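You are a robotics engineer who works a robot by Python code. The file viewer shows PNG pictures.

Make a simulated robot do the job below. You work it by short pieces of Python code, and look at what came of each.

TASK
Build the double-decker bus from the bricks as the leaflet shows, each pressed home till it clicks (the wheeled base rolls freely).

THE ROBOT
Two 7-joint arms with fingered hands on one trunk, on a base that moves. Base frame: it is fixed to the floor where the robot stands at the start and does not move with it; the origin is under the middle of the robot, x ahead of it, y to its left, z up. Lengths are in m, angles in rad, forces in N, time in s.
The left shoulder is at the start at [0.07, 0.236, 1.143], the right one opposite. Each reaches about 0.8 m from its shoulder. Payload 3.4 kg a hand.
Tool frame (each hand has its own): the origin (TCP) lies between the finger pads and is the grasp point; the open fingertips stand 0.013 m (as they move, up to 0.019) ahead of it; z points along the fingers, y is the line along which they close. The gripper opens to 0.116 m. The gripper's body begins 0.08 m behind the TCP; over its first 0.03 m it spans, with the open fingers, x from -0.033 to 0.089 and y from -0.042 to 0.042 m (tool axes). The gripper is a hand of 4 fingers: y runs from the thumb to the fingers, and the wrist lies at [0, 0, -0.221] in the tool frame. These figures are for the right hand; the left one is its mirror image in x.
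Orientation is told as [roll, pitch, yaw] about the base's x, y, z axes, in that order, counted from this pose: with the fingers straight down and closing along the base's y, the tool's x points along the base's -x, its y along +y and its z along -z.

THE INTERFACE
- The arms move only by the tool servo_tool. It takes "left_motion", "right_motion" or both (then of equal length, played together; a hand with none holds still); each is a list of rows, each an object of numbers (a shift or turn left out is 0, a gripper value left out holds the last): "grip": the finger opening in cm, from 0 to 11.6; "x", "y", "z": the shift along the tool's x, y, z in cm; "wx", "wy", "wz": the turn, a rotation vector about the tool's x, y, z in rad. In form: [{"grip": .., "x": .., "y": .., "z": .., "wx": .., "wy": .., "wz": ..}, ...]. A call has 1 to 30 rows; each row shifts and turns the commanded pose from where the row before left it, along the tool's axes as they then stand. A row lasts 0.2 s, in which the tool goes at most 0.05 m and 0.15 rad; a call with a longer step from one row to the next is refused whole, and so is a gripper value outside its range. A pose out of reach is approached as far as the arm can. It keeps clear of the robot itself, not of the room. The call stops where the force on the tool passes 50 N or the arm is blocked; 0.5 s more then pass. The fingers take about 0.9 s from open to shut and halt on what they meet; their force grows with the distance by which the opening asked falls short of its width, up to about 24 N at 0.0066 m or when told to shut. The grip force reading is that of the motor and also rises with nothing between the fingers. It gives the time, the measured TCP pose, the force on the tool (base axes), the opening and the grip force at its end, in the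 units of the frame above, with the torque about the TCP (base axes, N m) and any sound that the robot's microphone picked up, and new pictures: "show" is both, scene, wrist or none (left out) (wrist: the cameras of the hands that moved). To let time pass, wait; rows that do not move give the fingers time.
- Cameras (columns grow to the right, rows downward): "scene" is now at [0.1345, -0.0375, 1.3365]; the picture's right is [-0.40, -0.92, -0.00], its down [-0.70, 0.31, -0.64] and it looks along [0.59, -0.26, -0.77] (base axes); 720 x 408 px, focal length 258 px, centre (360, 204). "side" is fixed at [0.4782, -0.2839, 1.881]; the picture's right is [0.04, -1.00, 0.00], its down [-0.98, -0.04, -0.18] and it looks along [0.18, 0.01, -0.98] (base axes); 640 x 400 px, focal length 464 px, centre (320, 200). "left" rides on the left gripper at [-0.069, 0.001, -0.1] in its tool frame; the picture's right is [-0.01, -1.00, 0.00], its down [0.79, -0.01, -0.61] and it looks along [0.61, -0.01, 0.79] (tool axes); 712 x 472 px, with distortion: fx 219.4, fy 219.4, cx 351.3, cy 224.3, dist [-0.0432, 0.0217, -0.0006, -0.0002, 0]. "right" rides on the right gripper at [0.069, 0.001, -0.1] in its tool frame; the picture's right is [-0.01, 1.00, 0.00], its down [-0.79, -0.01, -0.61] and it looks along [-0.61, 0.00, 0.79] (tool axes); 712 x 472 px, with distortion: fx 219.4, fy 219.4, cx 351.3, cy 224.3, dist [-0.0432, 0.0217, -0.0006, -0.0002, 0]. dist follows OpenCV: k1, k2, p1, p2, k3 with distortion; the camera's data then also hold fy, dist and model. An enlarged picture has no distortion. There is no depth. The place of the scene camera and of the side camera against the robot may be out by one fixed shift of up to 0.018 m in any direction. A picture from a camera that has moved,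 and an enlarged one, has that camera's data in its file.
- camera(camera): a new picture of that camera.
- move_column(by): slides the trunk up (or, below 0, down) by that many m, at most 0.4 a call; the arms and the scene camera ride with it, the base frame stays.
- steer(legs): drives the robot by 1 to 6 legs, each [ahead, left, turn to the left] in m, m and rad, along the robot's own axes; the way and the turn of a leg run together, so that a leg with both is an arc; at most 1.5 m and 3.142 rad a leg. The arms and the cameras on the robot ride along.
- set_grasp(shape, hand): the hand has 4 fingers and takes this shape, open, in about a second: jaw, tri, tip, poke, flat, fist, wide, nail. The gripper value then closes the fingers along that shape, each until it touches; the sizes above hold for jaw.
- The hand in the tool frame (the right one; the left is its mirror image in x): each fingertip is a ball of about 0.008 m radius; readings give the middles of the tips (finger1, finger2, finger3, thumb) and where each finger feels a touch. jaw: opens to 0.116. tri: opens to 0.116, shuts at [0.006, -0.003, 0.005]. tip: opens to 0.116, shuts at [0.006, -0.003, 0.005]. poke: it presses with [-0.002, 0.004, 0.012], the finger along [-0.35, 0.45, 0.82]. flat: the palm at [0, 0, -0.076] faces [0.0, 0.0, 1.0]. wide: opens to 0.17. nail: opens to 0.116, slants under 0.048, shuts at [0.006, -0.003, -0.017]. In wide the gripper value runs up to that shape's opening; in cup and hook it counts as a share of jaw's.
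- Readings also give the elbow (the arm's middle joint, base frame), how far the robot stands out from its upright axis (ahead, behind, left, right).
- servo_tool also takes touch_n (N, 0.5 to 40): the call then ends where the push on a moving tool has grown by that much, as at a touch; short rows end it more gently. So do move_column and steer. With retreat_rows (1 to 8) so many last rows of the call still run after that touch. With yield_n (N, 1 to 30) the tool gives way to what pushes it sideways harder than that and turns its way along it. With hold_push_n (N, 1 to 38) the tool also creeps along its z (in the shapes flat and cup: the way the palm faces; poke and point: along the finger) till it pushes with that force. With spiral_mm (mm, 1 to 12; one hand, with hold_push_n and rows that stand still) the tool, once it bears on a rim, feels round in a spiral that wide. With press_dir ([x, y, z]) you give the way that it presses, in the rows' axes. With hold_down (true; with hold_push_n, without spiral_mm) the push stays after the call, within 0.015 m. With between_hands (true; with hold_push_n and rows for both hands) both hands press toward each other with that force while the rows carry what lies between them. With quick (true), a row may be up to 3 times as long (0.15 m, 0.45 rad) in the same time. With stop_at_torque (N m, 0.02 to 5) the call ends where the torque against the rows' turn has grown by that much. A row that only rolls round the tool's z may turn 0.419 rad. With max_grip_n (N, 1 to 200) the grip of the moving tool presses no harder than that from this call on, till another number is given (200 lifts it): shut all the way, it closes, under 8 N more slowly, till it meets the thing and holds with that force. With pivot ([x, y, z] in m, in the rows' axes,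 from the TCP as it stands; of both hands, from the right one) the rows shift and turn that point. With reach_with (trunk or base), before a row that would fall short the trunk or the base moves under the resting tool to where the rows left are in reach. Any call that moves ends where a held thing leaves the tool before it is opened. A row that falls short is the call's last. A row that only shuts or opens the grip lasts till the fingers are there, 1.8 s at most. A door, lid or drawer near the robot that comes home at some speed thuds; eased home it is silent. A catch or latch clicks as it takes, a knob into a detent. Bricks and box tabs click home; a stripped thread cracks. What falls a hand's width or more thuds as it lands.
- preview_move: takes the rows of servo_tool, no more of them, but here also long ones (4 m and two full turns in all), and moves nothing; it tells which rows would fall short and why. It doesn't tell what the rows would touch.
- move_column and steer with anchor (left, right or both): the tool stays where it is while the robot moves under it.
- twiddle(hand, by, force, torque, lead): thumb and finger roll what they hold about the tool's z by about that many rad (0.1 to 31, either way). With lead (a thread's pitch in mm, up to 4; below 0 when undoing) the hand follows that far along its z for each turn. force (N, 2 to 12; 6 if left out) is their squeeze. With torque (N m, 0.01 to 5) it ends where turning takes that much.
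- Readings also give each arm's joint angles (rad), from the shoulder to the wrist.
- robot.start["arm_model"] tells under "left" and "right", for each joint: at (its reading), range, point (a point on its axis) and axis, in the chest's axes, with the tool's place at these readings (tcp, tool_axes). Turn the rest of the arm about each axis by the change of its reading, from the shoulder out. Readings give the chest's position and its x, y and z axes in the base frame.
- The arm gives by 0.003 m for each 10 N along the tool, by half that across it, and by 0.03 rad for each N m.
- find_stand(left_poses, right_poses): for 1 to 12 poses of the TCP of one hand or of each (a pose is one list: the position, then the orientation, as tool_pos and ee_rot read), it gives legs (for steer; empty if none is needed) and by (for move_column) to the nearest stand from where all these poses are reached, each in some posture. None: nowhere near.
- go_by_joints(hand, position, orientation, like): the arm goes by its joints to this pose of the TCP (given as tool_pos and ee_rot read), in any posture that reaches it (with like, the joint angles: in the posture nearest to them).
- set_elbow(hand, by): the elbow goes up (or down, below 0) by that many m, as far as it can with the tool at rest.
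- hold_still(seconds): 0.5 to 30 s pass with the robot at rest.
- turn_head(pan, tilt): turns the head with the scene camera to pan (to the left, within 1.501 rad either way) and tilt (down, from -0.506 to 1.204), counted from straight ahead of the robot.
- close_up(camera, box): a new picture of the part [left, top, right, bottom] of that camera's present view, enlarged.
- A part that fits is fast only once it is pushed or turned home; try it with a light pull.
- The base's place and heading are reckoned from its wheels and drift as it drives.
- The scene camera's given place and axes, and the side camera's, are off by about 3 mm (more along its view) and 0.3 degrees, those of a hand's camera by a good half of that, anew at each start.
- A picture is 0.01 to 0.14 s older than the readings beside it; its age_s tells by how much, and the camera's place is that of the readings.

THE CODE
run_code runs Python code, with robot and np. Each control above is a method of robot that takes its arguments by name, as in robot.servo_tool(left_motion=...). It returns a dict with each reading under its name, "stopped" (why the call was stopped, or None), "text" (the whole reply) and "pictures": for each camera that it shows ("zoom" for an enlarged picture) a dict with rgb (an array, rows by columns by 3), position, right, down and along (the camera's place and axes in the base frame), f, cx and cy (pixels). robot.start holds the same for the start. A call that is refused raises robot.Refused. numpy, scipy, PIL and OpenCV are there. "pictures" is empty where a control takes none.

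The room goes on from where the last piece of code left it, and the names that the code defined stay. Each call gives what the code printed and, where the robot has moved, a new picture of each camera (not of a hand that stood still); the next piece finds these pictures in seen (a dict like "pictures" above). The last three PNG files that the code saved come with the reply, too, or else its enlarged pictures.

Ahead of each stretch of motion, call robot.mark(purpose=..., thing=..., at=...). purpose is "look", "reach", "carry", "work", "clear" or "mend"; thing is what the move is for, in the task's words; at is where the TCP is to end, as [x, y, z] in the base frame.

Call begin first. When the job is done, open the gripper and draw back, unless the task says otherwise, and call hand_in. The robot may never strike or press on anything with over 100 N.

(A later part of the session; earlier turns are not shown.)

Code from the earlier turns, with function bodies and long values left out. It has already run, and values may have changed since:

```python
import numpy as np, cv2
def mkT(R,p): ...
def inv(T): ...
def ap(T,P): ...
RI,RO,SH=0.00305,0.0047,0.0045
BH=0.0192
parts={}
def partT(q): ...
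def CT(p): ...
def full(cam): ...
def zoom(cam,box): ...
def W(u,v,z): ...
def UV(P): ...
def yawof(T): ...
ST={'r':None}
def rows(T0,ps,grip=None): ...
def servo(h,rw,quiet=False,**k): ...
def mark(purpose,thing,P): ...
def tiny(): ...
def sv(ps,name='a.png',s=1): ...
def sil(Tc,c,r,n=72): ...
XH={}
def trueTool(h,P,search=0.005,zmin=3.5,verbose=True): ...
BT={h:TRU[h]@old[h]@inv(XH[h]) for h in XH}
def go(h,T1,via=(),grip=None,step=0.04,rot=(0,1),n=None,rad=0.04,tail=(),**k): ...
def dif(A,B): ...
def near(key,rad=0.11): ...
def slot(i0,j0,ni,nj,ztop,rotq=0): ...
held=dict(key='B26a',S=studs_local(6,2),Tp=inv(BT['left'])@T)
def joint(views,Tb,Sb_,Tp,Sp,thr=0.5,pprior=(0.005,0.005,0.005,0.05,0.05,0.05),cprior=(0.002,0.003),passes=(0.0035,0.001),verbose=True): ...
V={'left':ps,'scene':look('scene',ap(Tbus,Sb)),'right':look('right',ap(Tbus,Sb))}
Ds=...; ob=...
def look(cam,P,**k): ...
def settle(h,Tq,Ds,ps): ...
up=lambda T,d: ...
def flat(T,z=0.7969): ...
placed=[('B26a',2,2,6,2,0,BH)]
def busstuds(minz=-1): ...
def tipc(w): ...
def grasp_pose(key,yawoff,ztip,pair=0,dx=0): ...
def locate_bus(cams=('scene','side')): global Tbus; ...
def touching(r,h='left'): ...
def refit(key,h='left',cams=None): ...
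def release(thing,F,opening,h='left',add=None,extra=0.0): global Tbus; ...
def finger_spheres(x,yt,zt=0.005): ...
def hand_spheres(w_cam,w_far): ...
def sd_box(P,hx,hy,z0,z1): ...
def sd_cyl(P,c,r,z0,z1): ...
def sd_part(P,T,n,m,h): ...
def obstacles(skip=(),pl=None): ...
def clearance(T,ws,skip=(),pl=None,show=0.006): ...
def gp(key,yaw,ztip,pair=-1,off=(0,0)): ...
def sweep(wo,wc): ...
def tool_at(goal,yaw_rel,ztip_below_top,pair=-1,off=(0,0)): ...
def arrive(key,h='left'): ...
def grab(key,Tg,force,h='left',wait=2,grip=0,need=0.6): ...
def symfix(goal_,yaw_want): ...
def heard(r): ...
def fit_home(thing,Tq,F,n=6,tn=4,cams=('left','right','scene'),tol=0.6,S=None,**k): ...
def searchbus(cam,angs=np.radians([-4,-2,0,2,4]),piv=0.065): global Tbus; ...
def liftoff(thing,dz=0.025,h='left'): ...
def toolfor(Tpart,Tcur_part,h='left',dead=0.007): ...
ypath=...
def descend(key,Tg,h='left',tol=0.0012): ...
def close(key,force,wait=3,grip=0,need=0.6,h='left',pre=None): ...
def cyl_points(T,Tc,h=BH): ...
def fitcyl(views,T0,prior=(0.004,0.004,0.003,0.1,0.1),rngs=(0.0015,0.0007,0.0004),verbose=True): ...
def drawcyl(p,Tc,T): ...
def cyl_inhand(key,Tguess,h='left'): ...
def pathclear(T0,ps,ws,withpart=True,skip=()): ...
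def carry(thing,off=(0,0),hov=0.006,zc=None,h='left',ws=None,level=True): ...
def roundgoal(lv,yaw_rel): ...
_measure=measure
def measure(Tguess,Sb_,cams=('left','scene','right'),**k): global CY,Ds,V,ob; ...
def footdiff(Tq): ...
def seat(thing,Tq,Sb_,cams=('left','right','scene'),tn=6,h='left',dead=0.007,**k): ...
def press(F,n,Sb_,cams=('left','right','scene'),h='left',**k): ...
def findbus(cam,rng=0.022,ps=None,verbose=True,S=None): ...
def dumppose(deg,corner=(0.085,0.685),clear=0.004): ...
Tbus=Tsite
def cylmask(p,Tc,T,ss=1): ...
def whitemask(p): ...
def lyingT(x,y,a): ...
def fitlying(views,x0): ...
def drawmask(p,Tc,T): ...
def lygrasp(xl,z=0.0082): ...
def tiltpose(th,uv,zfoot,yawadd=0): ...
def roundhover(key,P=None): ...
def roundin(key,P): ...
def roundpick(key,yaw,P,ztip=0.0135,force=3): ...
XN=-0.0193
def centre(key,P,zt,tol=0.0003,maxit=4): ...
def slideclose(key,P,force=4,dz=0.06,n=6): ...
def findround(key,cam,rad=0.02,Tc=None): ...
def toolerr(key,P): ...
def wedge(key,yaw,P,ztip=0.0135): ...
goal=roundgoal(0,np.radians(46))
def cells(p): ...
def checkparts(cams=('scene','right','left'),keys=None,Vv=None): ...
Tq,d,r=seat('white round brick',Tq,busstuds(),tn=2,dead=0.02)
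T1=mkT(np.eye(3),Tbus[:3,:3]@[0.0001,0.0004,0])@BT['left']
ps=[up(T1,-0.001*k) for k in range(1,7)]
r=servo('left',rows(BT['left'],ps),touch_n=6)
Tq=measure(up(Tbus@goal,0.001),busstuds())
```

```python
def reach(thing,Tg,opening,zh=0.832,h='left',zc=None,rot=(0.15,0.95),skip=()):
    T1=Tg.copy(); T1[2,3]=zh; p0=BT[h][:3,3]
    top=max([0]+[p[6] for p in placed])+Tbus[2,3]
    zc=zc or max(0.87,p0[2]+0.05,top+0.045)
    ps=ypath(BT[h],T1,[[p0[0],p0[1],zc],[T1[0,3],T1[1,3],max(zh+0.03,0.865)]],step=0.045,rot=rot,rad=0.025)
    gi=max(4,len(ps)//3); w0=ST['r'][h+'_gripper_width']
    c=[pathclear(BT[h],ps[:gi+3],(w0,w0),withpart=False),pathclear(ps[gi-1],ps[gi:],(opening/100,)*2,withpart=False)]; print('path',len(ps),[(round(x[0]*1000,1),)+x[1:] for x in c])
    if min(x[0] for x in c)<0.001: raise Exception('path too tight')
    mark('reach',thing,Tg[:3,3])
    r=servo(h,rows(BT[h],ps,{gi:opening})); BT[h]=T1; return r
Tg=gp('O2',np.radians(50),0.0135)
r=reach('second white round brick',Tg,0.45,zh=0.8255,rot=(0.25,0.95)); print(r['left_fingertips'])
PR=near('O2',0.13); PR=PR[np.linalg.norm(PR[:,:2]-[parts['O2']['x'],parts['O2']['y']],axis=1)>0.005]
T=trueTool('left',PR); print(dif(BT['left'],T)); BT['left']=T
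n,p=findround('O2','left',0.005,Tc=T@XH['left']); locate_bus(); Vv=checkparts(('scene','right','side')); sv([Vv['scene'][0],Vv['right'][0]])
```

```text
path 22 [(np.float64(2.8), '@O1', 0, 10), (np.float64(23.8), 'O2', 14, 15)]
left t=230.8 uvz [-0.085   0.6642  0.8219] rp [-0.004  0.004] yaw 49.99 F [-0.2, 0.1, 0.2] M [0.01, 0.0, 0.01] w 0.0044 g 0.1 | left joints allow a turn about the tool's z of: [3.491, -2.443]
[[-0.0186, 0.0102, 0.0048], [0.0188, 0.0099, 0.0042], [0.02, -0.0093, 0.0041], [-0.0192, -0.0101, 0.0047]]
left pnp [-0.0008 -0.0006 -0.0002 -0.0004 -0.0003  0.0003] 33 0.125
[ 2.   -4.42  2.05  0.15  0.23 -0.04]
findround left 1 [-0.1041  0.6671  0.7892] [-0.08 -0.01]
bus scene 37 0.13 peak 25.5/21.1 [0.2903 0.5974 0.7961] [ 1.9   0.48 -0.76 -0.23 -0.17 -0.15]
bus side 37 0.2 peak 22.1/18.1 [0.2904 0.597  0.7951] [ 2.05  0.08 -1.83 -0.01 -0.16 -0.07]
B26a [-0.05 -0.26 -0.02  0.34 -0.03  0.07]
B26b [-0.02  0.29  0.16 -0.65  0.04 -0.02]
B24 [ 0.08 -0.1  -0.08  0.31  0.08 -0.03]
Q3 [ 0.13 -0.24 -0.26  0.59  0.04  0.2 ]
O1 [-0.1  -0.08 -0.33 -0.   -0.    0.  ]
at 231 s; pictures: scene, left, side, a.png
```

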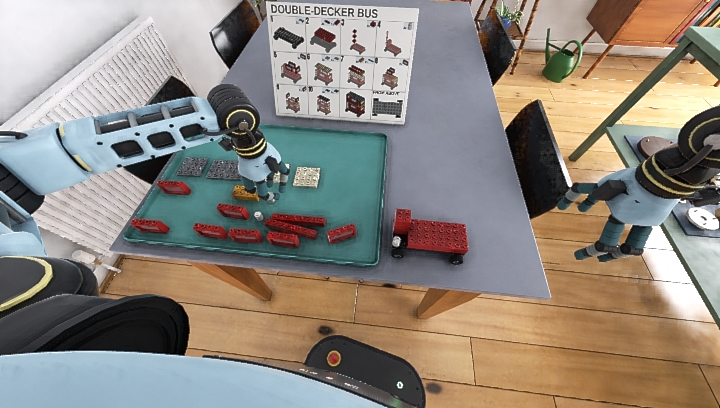

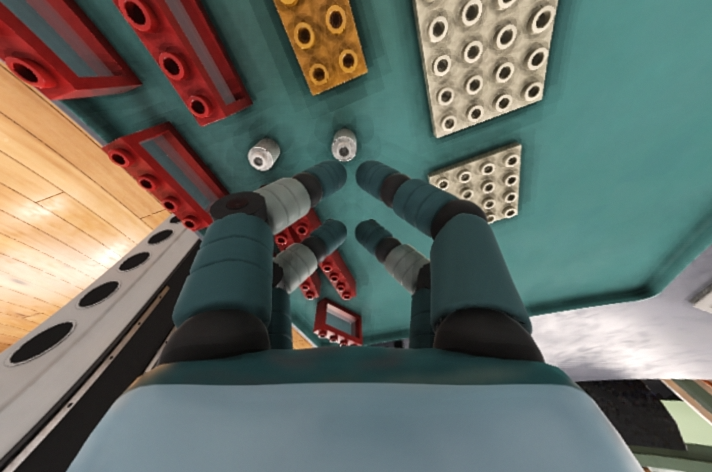

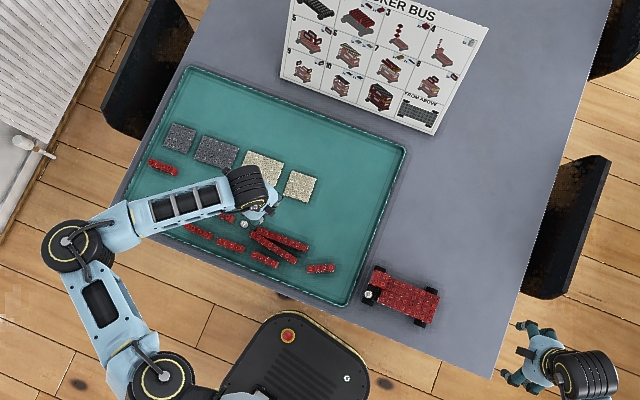

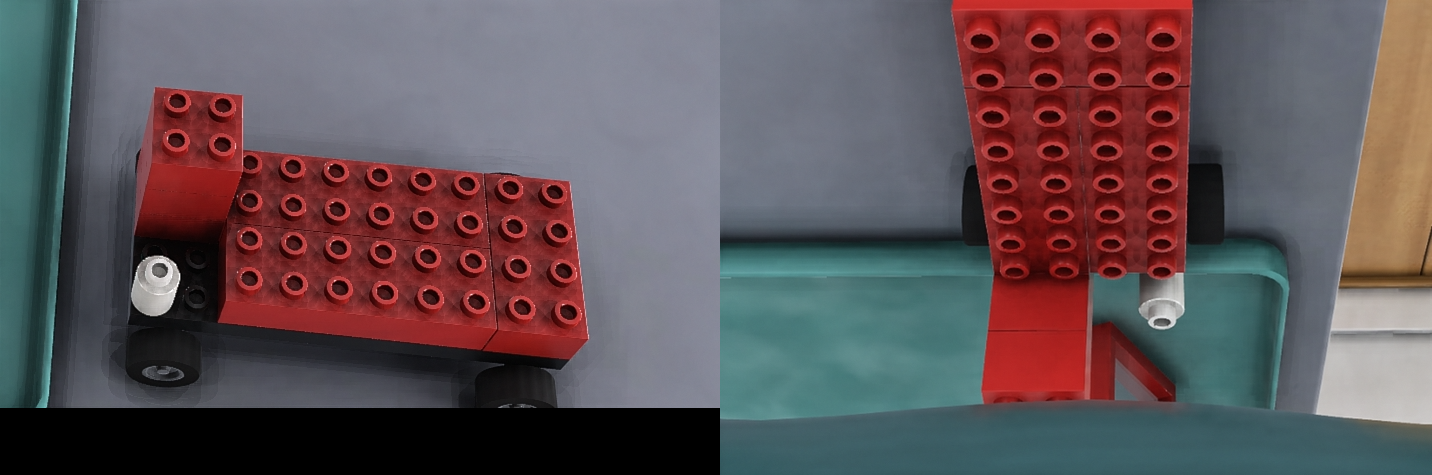

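```python
_m2=measure
def measure(Tguess,Sb_,cams=('left','scene','right'),**k):
    global V,Ds,ob,CY
    if len(held['S'])>1: return _measure(Tguess,Sb_,cams=cams,**k)
    cams=['left','scene']
    V={c:look(c,np.concatenate([ap(Tbus,Sb_),ap(Tguess,held['S'])])) for c in cams}
    _,Ds,ob=joint(V,Tbus,Sb_,Tguess,None,verbose=False)
    Tc=Ds['left']@CT(V['left'][0]); T0=Tc@inv(XH['left'])@held['Tp']
    p=look('left',ap(inv(Ds['left'])@T0,[[0,0,0],[0,0,-0.024]]),tiles=False)[0]
    Tq,n,e=fitcyl([(p,Tc)],T0,prior=(0.002,0.002,0.001,0.05,0.05))
    CY=[drawcyl(p,Tc,Tq)]
    v=Tc[:3,3]-Tq[:3,3]; Tq=mkT(np.eye(3),v/np.linalg.norm(v)*0.0007)@Tq
    Tg_=Tbus@goal; B=mkT(np.eye(3),[0,0,-SH-BH])
    print('rel(bus axes)',dif(mkT(Tbus[:3,:3],Tg_[:3,3]),mkT(Tq[:3,:3]@goal[:3,:3].T,Tq[:3,3])),'foot',((Tq@B)[:3,3]-(Tg_@B)[:3,3])@Tbus[:3,:3]*1000,'in tool',(XH['left']@inv(Tc)@Tq)[:3,3]*1000,'nb',sum(len(o[4]) for o in ob if o[0]==0))
    return Tq
mark('reach','second white round brick',Tg[:3,3])
r,c=wedge('O2',np.radians(50),PR)
im=cyl_inhand('O2',partT(parts['O2']))
if abs(c[0]-XN)<0.0016 and abs(c[1])<0.0015:
    goal=roundgoal(1,np.radians(95)); BT['left']=up(BT['left'],-0.0012)
    Tpart=carry('second white round brick',hov=0.004)
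    Tq=measure(Tpart,busstuds()); sv([im,CY[0]])
else: sv([im])
```

```text
round in tool (map) [-19.9097   0.6232  11.4871]
round in tool (map) [-19.4468  -0.6241  10.9751]
left t=234.6 uvz [-0.0889  0.6614  0.7836] rp [ 0.002 -0.003] yaw 49.99 F [0.2, -0.3, 0.0] M [0.04, -0.02, -0.02] w 0.005 g 0.0 | left_touch: [[-0.0178, 0.0082, 0.005], -, -, [-0.0178, -0.0069, 0.0047]] ; left joints allow a turn about the tool's z of: [3.491, -2.443]
[[-0.0188, 0.012, 0.005], [0.0188, 0.0099, 0.0042], [0.02, -0.0093, 0.0041], [-0.0186, -0.0117, 0.004]]
round in tool [-16.5903   0.2944  -4.4564] 1
cyl n [79] e 0.24 sd [0.13 0.06 0.26 0.17 0.17]
in tool [-0.0165  0.0003 -0.0043] axis [-0.0167  0.0032 -0.9999]
at 235 s; pictures: scene, left, side, a.png
```

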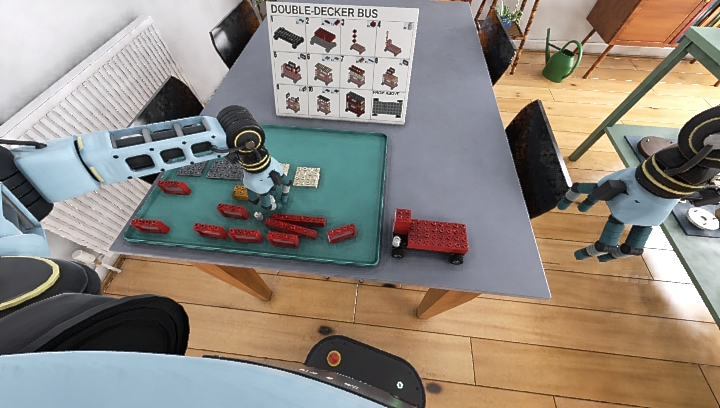

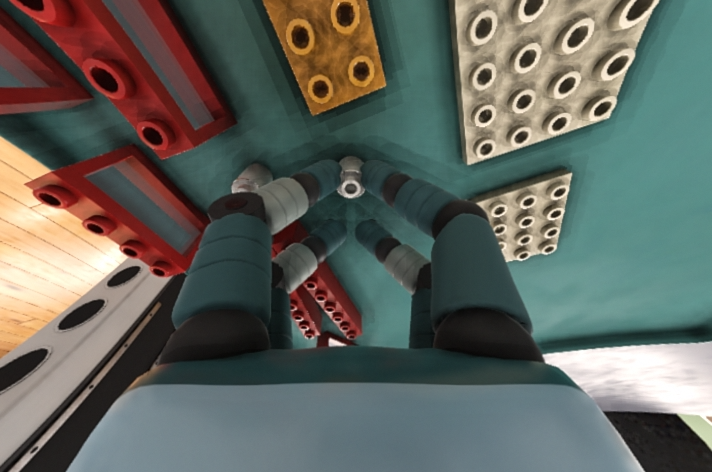

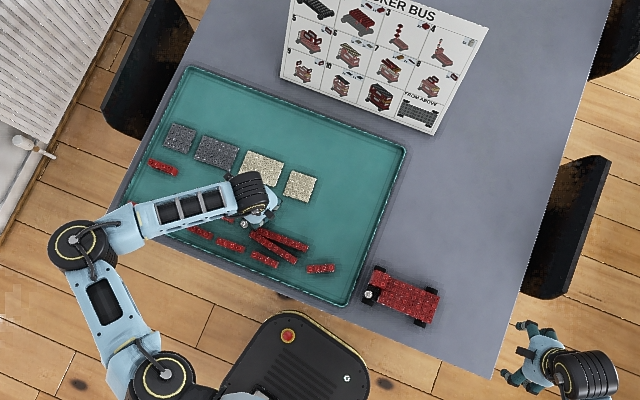

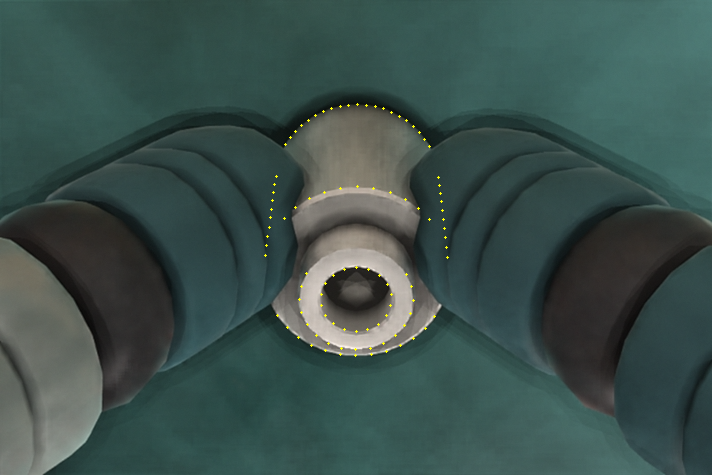

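```python
q=parts['O2']; print(UV([q['x'],q['y'],0]), ap(inv(BT['left']),W(-0.1041,0.6671,0.7892))*1000); print(dif(gp('O2',np.radians(50),0.0135),BT['left']))
```

```text
[-0.1026  0.6657  0.    ] [-18.4612  -0.4798  -4.4255]
[-2.43 -0.29 -0.69 -0.15 -0.27 -0.04]
at 235 s; pictures: none, as the robot has not moved
```

```python
import inspect
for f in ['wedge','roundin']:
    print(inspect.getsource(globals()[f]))
print(ST['r']['left_fingertips'],ST['r']['left_gripper_width'],ST['r']['left_grasp_force'],ST['r'].get('left_touch'),ST['r']['left_ft_force'])
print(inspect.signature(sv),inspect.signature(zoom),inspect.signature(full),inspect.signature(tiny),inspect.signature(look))
p=robot.close_up(camera='left',box=[270,200,430,330])['pictures']['zoom']
from PIL import Image
Image.fromarray(p['rgb']).save('a.png')
```

```text
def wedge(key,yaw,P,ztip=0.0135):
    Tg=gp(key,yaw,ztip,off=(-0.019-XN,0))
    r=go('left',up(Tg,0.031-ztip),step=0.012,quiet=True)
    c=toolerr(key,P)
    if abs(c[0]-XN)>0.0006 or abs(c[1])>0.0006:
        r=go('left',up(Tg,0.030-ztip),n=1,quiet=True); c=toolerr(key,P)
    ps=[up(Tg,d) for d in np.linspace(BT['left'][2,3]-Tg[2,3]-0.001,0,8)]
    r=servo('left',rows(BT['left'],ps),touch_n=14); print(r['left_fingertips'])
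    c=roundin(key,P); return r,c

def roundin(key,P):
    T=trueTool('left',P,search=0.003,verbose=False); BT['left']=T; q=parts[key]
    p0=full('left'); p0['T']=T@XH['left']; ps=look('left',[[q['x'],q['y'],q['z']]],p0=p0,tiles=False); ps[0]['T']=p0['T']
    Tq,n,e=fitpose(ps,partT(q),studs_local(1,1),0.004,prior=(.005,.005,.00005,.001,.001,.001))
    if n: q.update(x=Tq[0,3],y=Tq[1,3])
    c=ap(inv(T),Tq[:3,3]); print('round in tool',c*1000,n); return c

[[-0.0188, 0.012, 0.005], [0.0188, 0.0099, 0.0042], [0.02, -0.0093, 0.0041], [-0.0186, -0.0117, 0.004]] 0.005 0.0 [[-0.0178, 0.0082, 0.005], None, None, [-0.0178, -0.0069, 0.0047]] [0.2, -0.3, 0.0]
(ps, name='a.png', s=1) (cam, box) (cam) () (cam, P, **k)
at 235 s; pictures: a.png
```

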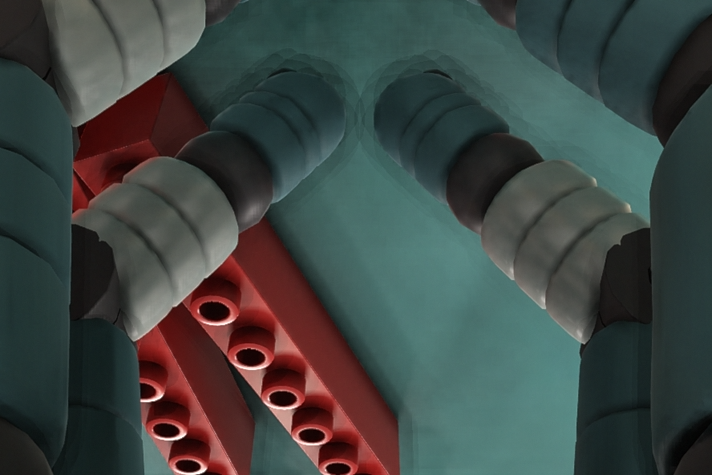

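```python
p=full('left'); Image.fromarray(p['rgb']).save('a.png')
q=parts['O2']
ps=look('left',[[q['x'],q['y'],q['z']],[q['x'],q['y'],q['z']-0.024]],tiles=False)
Image.fromarray(ps[0]['rgb']).save('b.png')
Image.fromarray(full('side')['rgb']).save('c.png')
```

```text
at 235 s; pictures: a.png, b.png, c.png
```

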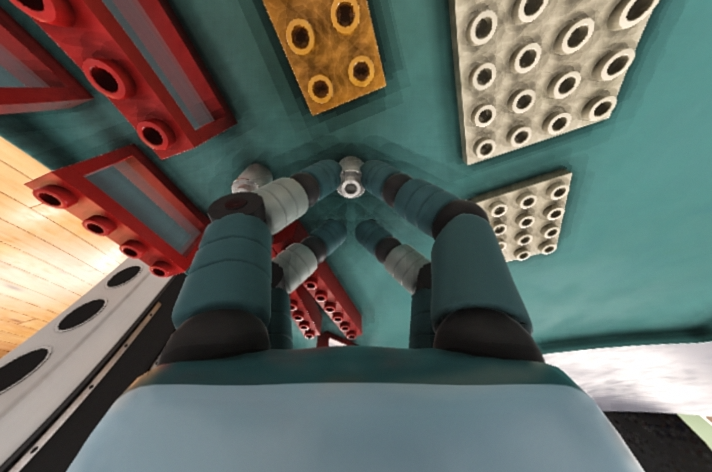

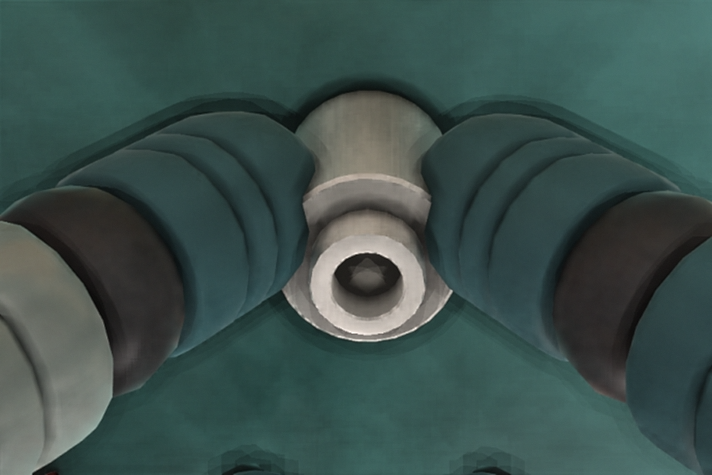

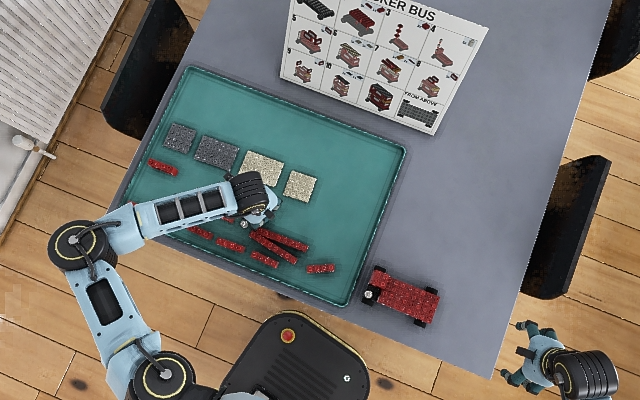

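```python
mark('mend','white round brick',up(BT['left'],0.042)[:3,3])
r=servo('left',[dict(grip=2.2)])
print(r['left_fingertips'],r.get('left_touch'))
r=go('left',up(BT['left'],0.042),n=3,tail=[dict(grip=0.45)])
print(r['left_fingertips'],r['left_gripper_width'])
BT['left']=trueTool('left',PR,search=0.004,verbose=False)
n,p=findround('O2','left',0.02,Tc=BT['left']@XH['left'])
Image.fromarray(p['rgb']).save('a.png')
print(ap(inv(BT['left']),partT(parts['O2'])[:3,3])*1000)
```

```text
left t=235.6 uvz [-0.0887  0.6612  0.7835] rp [ 0.002 -0.003] yaw 49.99 F [-0.6, 0.0, 0.3] M [0.01, -0.01, -0.01] w 0.0249 g 0.0 | left joints allow a turn about the tool's z of: [3.491, -2.443]
[[-0.0188, 0.0198, 0.0035], [0.0189, 0.0192, 0.0044], [0.0191, -0.0187, 0.0032], [-0.0185, -0.0194, 0.0045]] None
left t=238.1 uvz [-0.0892  0.6613  0.8262] rp [ 0.002 -0.003] yaw 49.99 F [0.1, 0.3, 0.5] M [-0.01, 0.0, 0.05] w 0.0057 g 0.0 | left joints allow a turn about the tool's z of: [3.491, -2.443]
[[-0.0187, 0.0064, 0.003], [0.0193, 0.0074, 0.0045], [0.0194, -0.0076, 0.0043], [-0.0184, -0.0093, 0.0035]] 0.0057
findround left 1 [-0.1015  0.6657  0.7892] [ 1.13 -0.08]
[-15.4964  -1.0478  37.3187]
at 238 s; pictures: scene, left, side, a.png
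```

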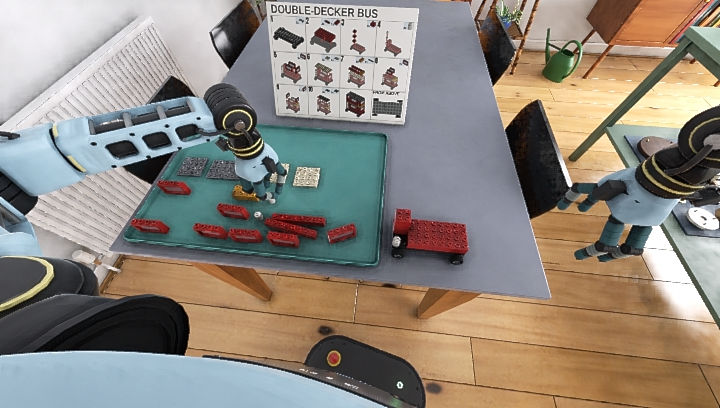

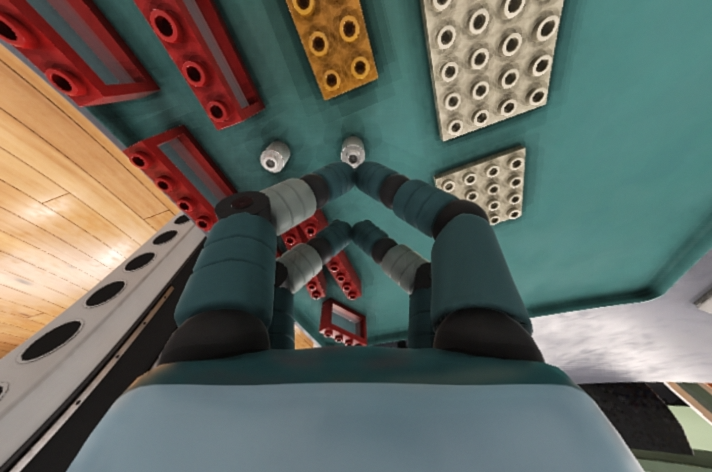

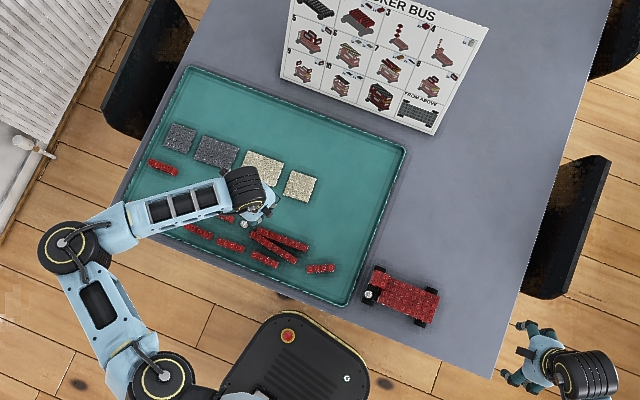

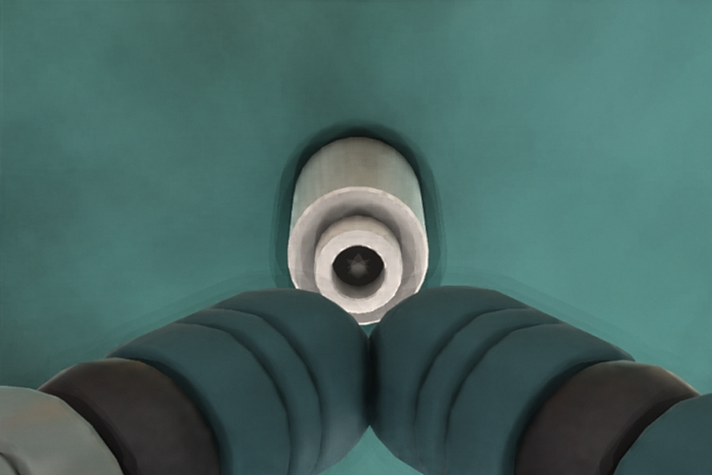

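```python
r=robot.camera(camera='left')
print({k:v for k,v in r.items() if k not in('pictures','text')})
print(r['text'][:1500])
```

```text
{'stopped': None, 'taken': ''}
taken
at 238 s; pictures: none, as the robot has not moved
```

```python
Tg=gp('O2',np.radians(50),0.0135,off=(-0.019-XN,0))
mark('reach','white round brick',Tg[:3,3])
r=go('left',up(Tg,0.040-0.0135),n=2)
print(r['left_fingertips'],r['left_gripper_width'])
c=toolerr('O2',PR)
p=robot.close_up(camera='left',box=[270,110,430,270])['pictures']['zoom']
Image.fromarray(p['rgb']).save('a.png')
```

```text
left t=239.1 uvz [-0.0853  0.6618  0.8106] rp [-0.003  0.005] yaw 49.53 F [1.1, -0.6, -0.3] M [-0.04, 0.0, 0.0] w 0.0049 g 0.0 | left joints allow a turn about the tool's z of: [3.491, -2.443]
[[-0.0197, 0.0095, 0.0042], [0.0184, 0.0105, 0.0046], [0.0195, -0.0102, 0.0049], [-0.0192, -0.0101, 0.004]] 0.0049
round in tool (map) [-19.594    0.4713  21.5279]
at 239 s; pictures: scene, left, side, a.png
```

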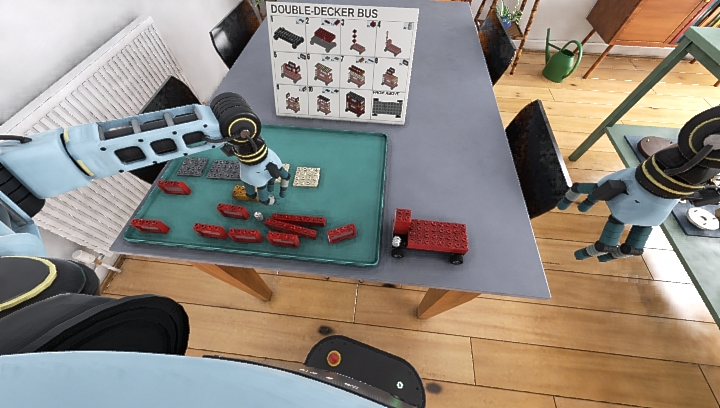

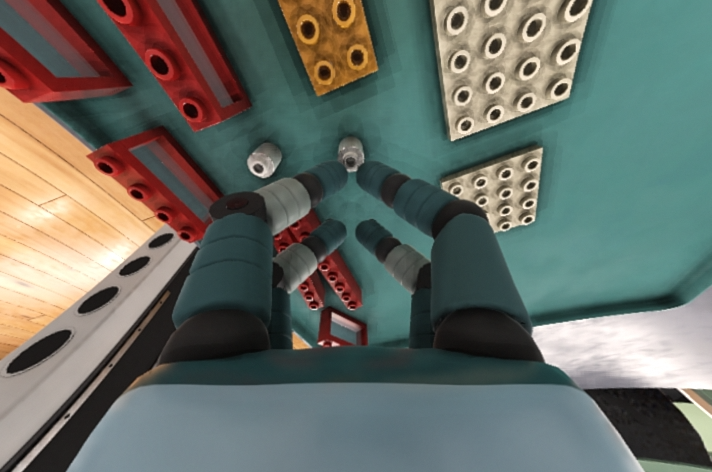

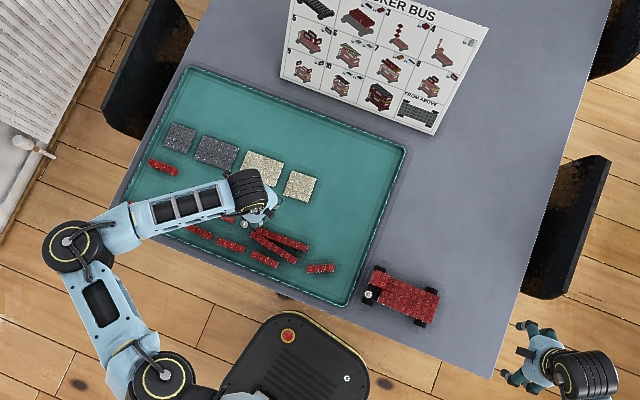

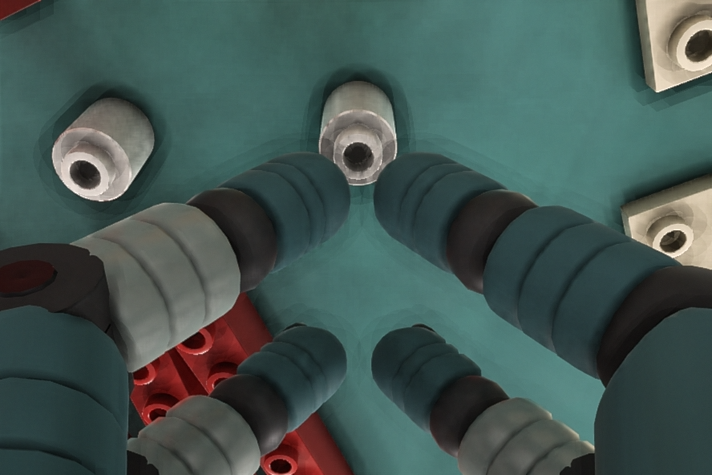

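```python
r,c=wedge('O2',np.radians(50),PR)
q=parts['O2']
ps=look('left',[[q['x'],q['y'],q['z']],[q['x'],q['y'],q['z']-0.024]],tiles=False)
Image.fromarray(ps[0]['rgb']).save('b.png')
print(r.get('left_touch'))
```

```text
round in tool (map) [-19.1221   0.26    12.0745]
left t=242.0 uvz [-0.0866  0.6611  0.7837] rp [-0.006 -0.008] yaw 49.88 F [-0.3, 0.7, -0.8] M [0.0, 0.02, -0.01] w 0.0055 g 0.0 | left_touch: [[-0.019, 0.0079, 0.0049], -, -, [-0.0189, -0.0081, 0.0044]] ; left joints allow a turn about the tool's z of: [3.491, -2.443]
[[-0.019, 0.0116, 0.0057], [0.0184, 0.0105, 0.0046], [0.0195, -0.0102, 0.0049], [-0.0192, -0.0113, 0.0051]]
round in tool [-19.0858   0.1907  -4.6612] 1
[[-0.019, 0.0079, 0.0049], None, None, [-0.0189, -0.0081, 0.0044]]
at 242 s; pictures: scene, left, side, b.png
```

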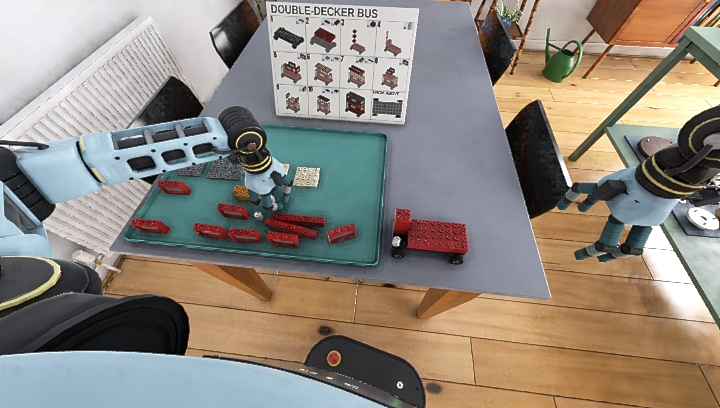

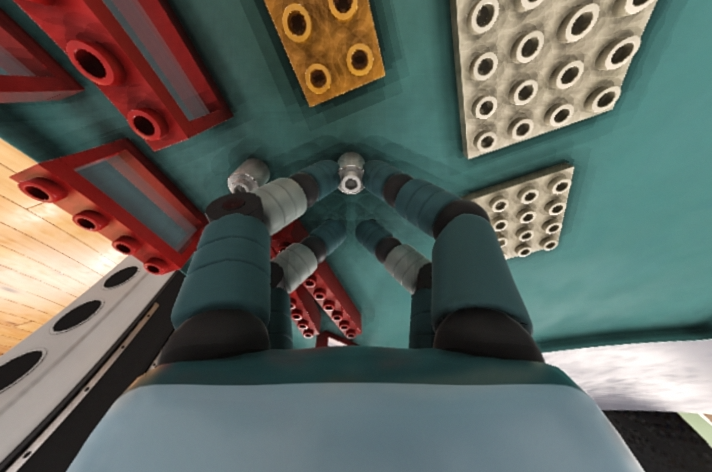

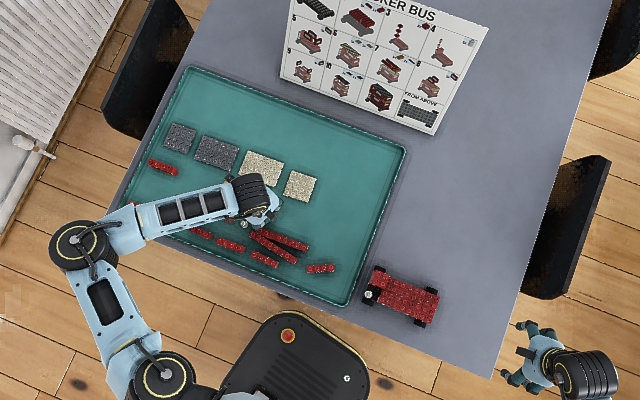

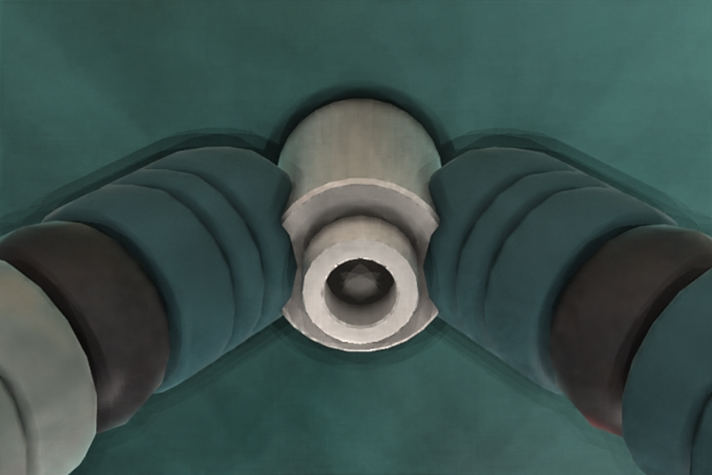

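```python
out=cyl_inhand('O2',partT(parts['O2']))
print(held['Tp'], held['key'])
print(locate_bus())
print(UV(Tbus[:3,3]), np.degrees(np.arctan2(Tbus[1,0],Tbus[0,0])))
goal=roundgoal(1,np.radians(95))
Th=Tbus@goal@inv(held['Tp'])
print(np.degrees(yawof(Th)), clearance(Th,[(0.007,0.0045),(0.022,0.022)],skip=['O2']))
```

```text
cyl n [81] e 0.22 sd [0.12 0.05 0.25 0.16 0.16]
in tool [-0.019   0.0002 -0.0045] axis [-0.019  -0.0027 -0.9998]
[[ 0.9389 -0.3437 -0.019  -0.019 ]
 [-0.3438 -0.9391 -0.0027  0.0002]
 [-0.0169  0.0091 -0.9998 -0.0045]
 [ 0.      0.      0.      1.    ]] O2
bus scene 37 0.13 peak 25.3/20.8 [0.2902 0.5973 0.7961] [-0.03 -0.04 -0.82 -0.24 -0.17  0.01]
bus side 38 0.17 peak 22.3/18.2 [0.2903 0.5969 0.7956] [ 0.   -0.44 -1.28  0.01 -0.09  0.09]
True
[0.2902 0.5973 0.7969] -109.89899399346695
-14.898993993466936 {'f1-@O1': 3.7, 'th-@O1': 4.0, 'th-@B26b': 4.8}
at 242 s; pictures: 1108_zoom.png, 1110_zoom.png, 1112_zoom.png
```

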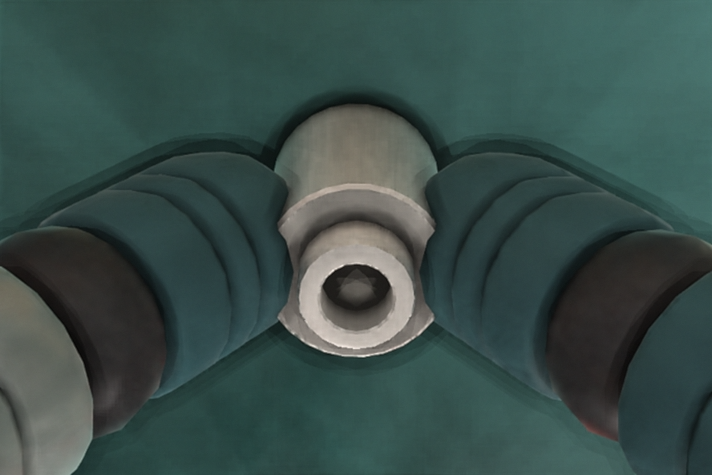

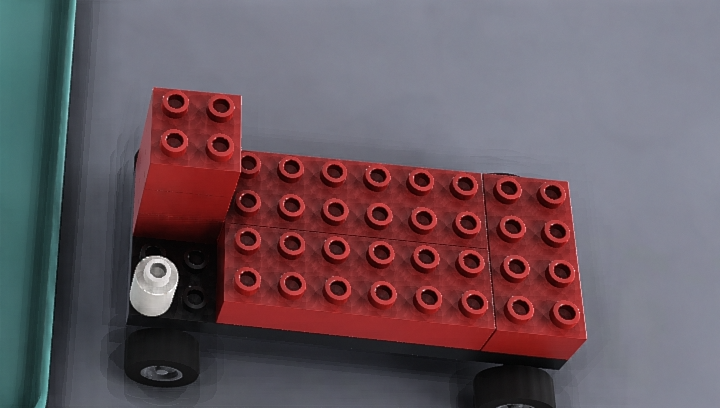

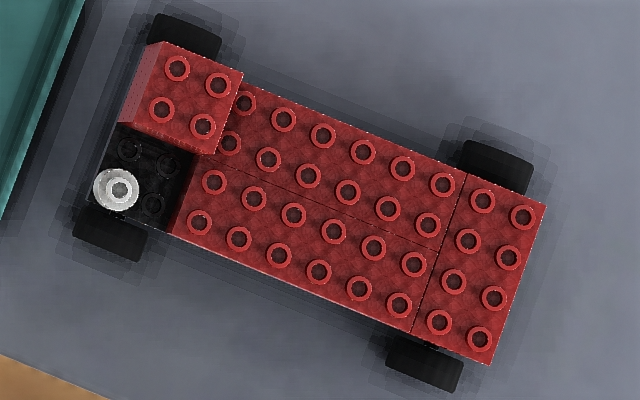

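```python
thing='white round brick'
Tp_=carry(thing,(0,0),hov=0.004)
print(ST['r'].get('left_touch'))
Tq=measure(Tp_,busstuds())
sv(CY,'a.png') if False else None
import PIL
print(type(CY[0]))
```

```text
tilt [ 0.15 -1.09  0.  ]
path clearance (np.float64(0.003941778938764028), '@O1', 12, 13)
left t=245.9 uvz [0.2172 0.5559 0.8378] rp [0.    0.002] yaw -14.64 F [0.0, 0.1, -0.1] M [0.02, 0.02, 0.02] w 0.0046 g 0.0 | left_touch: [[-0.0192, 0.0078, 0.0051], -, -, [-0.0189, -0.0079, 0.0047]] ; left joints allow a turn about the tool's z of: [3.142, -2.967]
[[-0.0192, 0.0078, 0.0051], None, None, [-0.0189, -0.0079, 0.0047]]
cyl n [78] e 0.34 sd [0.13 0.06 0.29 0.23 0.18]
rel(bus axes) [-1.16  0.64  8.5  -0.68 -1.07  0.12] foot [-0.7193  0.3633  8.5096] in tool [-19.0324   0.3366  -4.8672] nb 39
<class 'numpy.ndarray'>
at 246 s; pictures: scene, left, side, 1118_zoom.png, 1120_zoom.png, 1122_zoom.png
```

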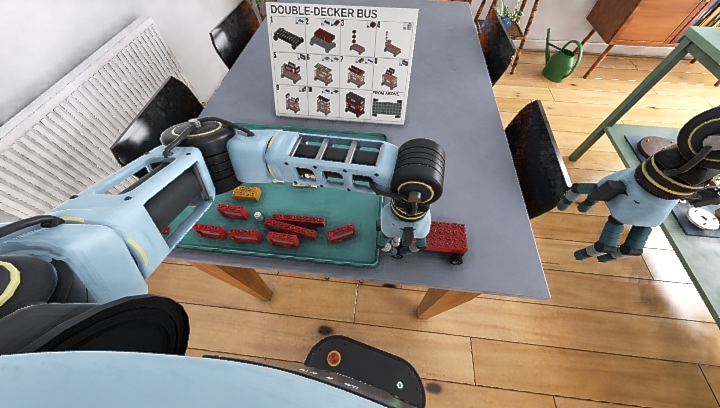

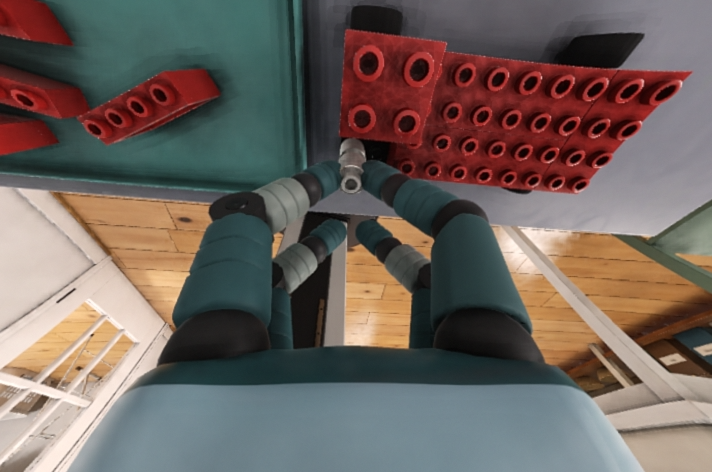

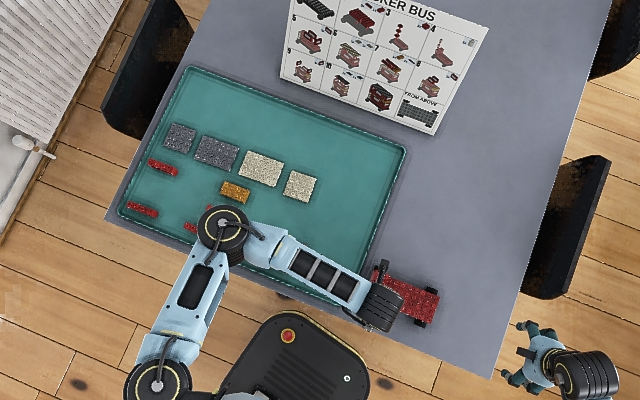

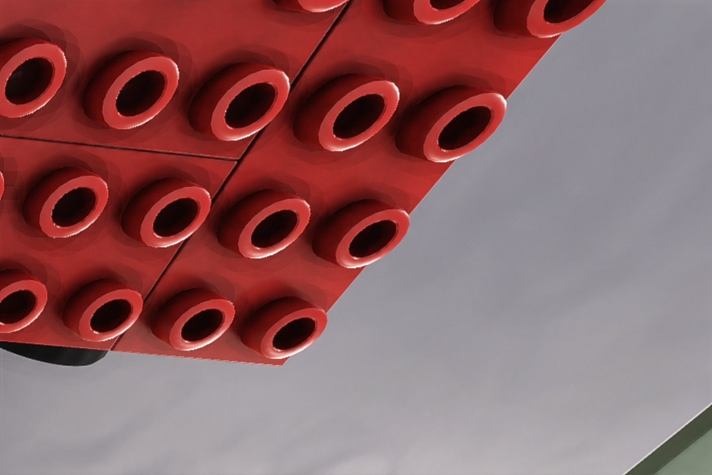

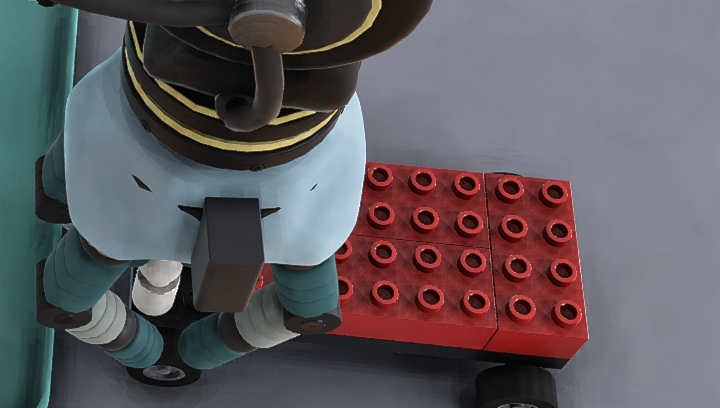

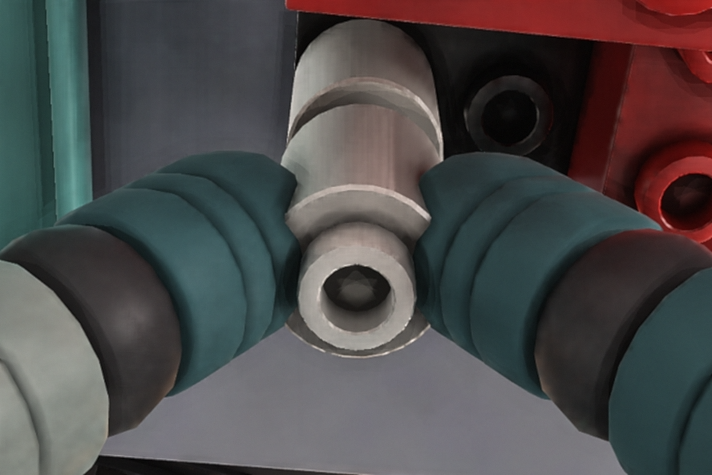

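```python
Tq,d,r=seat(thing,Tq,busstuds(),tn=2,dead=0.012); print(d)
Image.fromarray(CY[0]).save('a.png')
```

```text
touch [0.1, 0.8, 1.6] [0.0, -0.03, 0.03] []
cyl n [81] e 0.55 sd [0.13 0.06 0.28 0.23 0.18]
rel(bus axes) [ 0.18  0.43  3.77 -0.64  1.02  0.12] foot [-0.2429  0.1685  3.7758] in tool [-18.83    -0.3518  -5.3145] nb 37
[-0.26 -0.15  3.78 -1.19 -0.14  0.12]
at 248 s; pictures: scene, left, side, a.png
```

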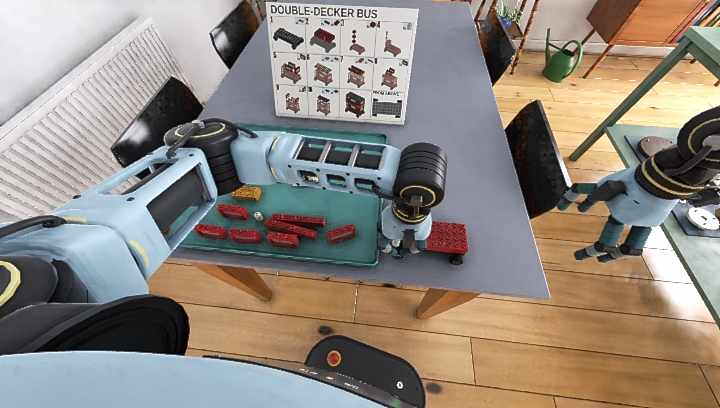

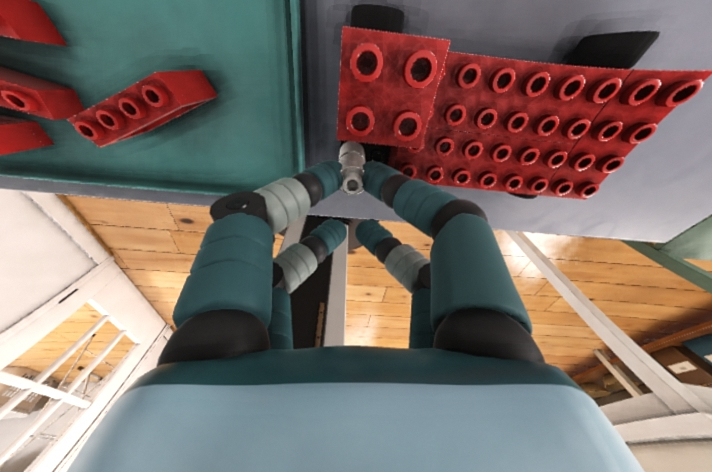

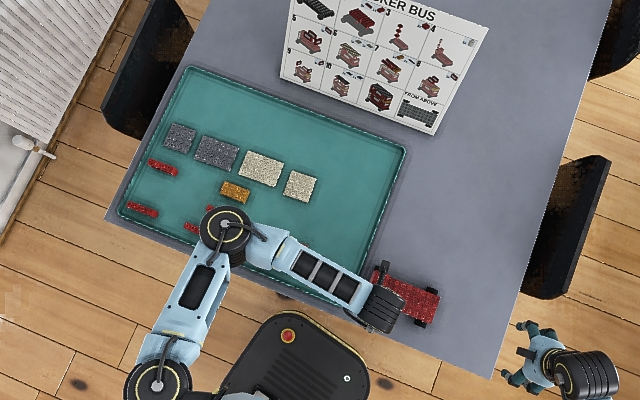

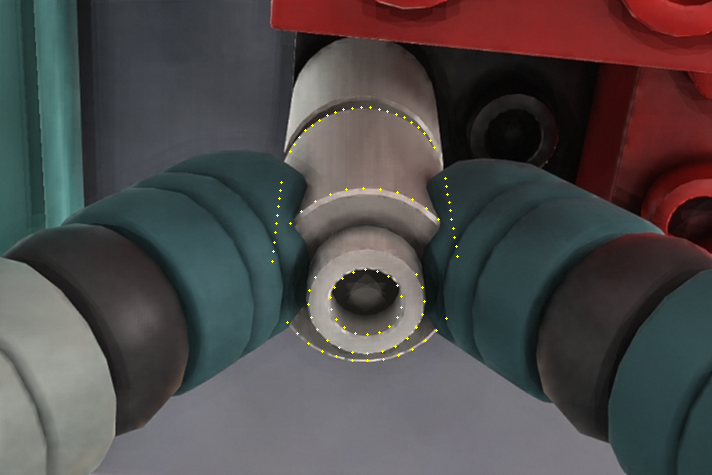

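```python
mark('work',thing,up(BT['left'],-0.004)[:3,3])
r=servo('left',[dict(z=0.1)]*6,touch_n=6); print(heard(r))
Tq=measure(up(Tbus@goal,0.001),busstuds())
Image.fromarray(CY[0]).save('a.png')
```

```text
left t=249.2 uvz [0.2181 0.5555 0.8292] rp [ 0.008 -0.01 ] yaw -14.81 F [0.2, -0.4, 4.5] M [-0.03, -0.1, 0.03] w 0.0056 g 0.1 | left_touch: [[-0.0198, 0.0081, 0.0045], -, -, [-0.0192, -0.0084, 0.0045]] ; left joints allow a turn about the tool's z of: [3.142, -2.967]
[]
cyl n [77] e 0.40 sd [0.12 0.06 0.26 0.19 0.2 ]
rel(bus axes) [-0.33 -1.08  1.03  3.11  0.81  0.13] foot [-0.6641  0.2064  1.0684] in tool [-18.6301  -0.0406  -5.9708] nb 34
at 249 s; pictures: scene, left, side, a.png
```

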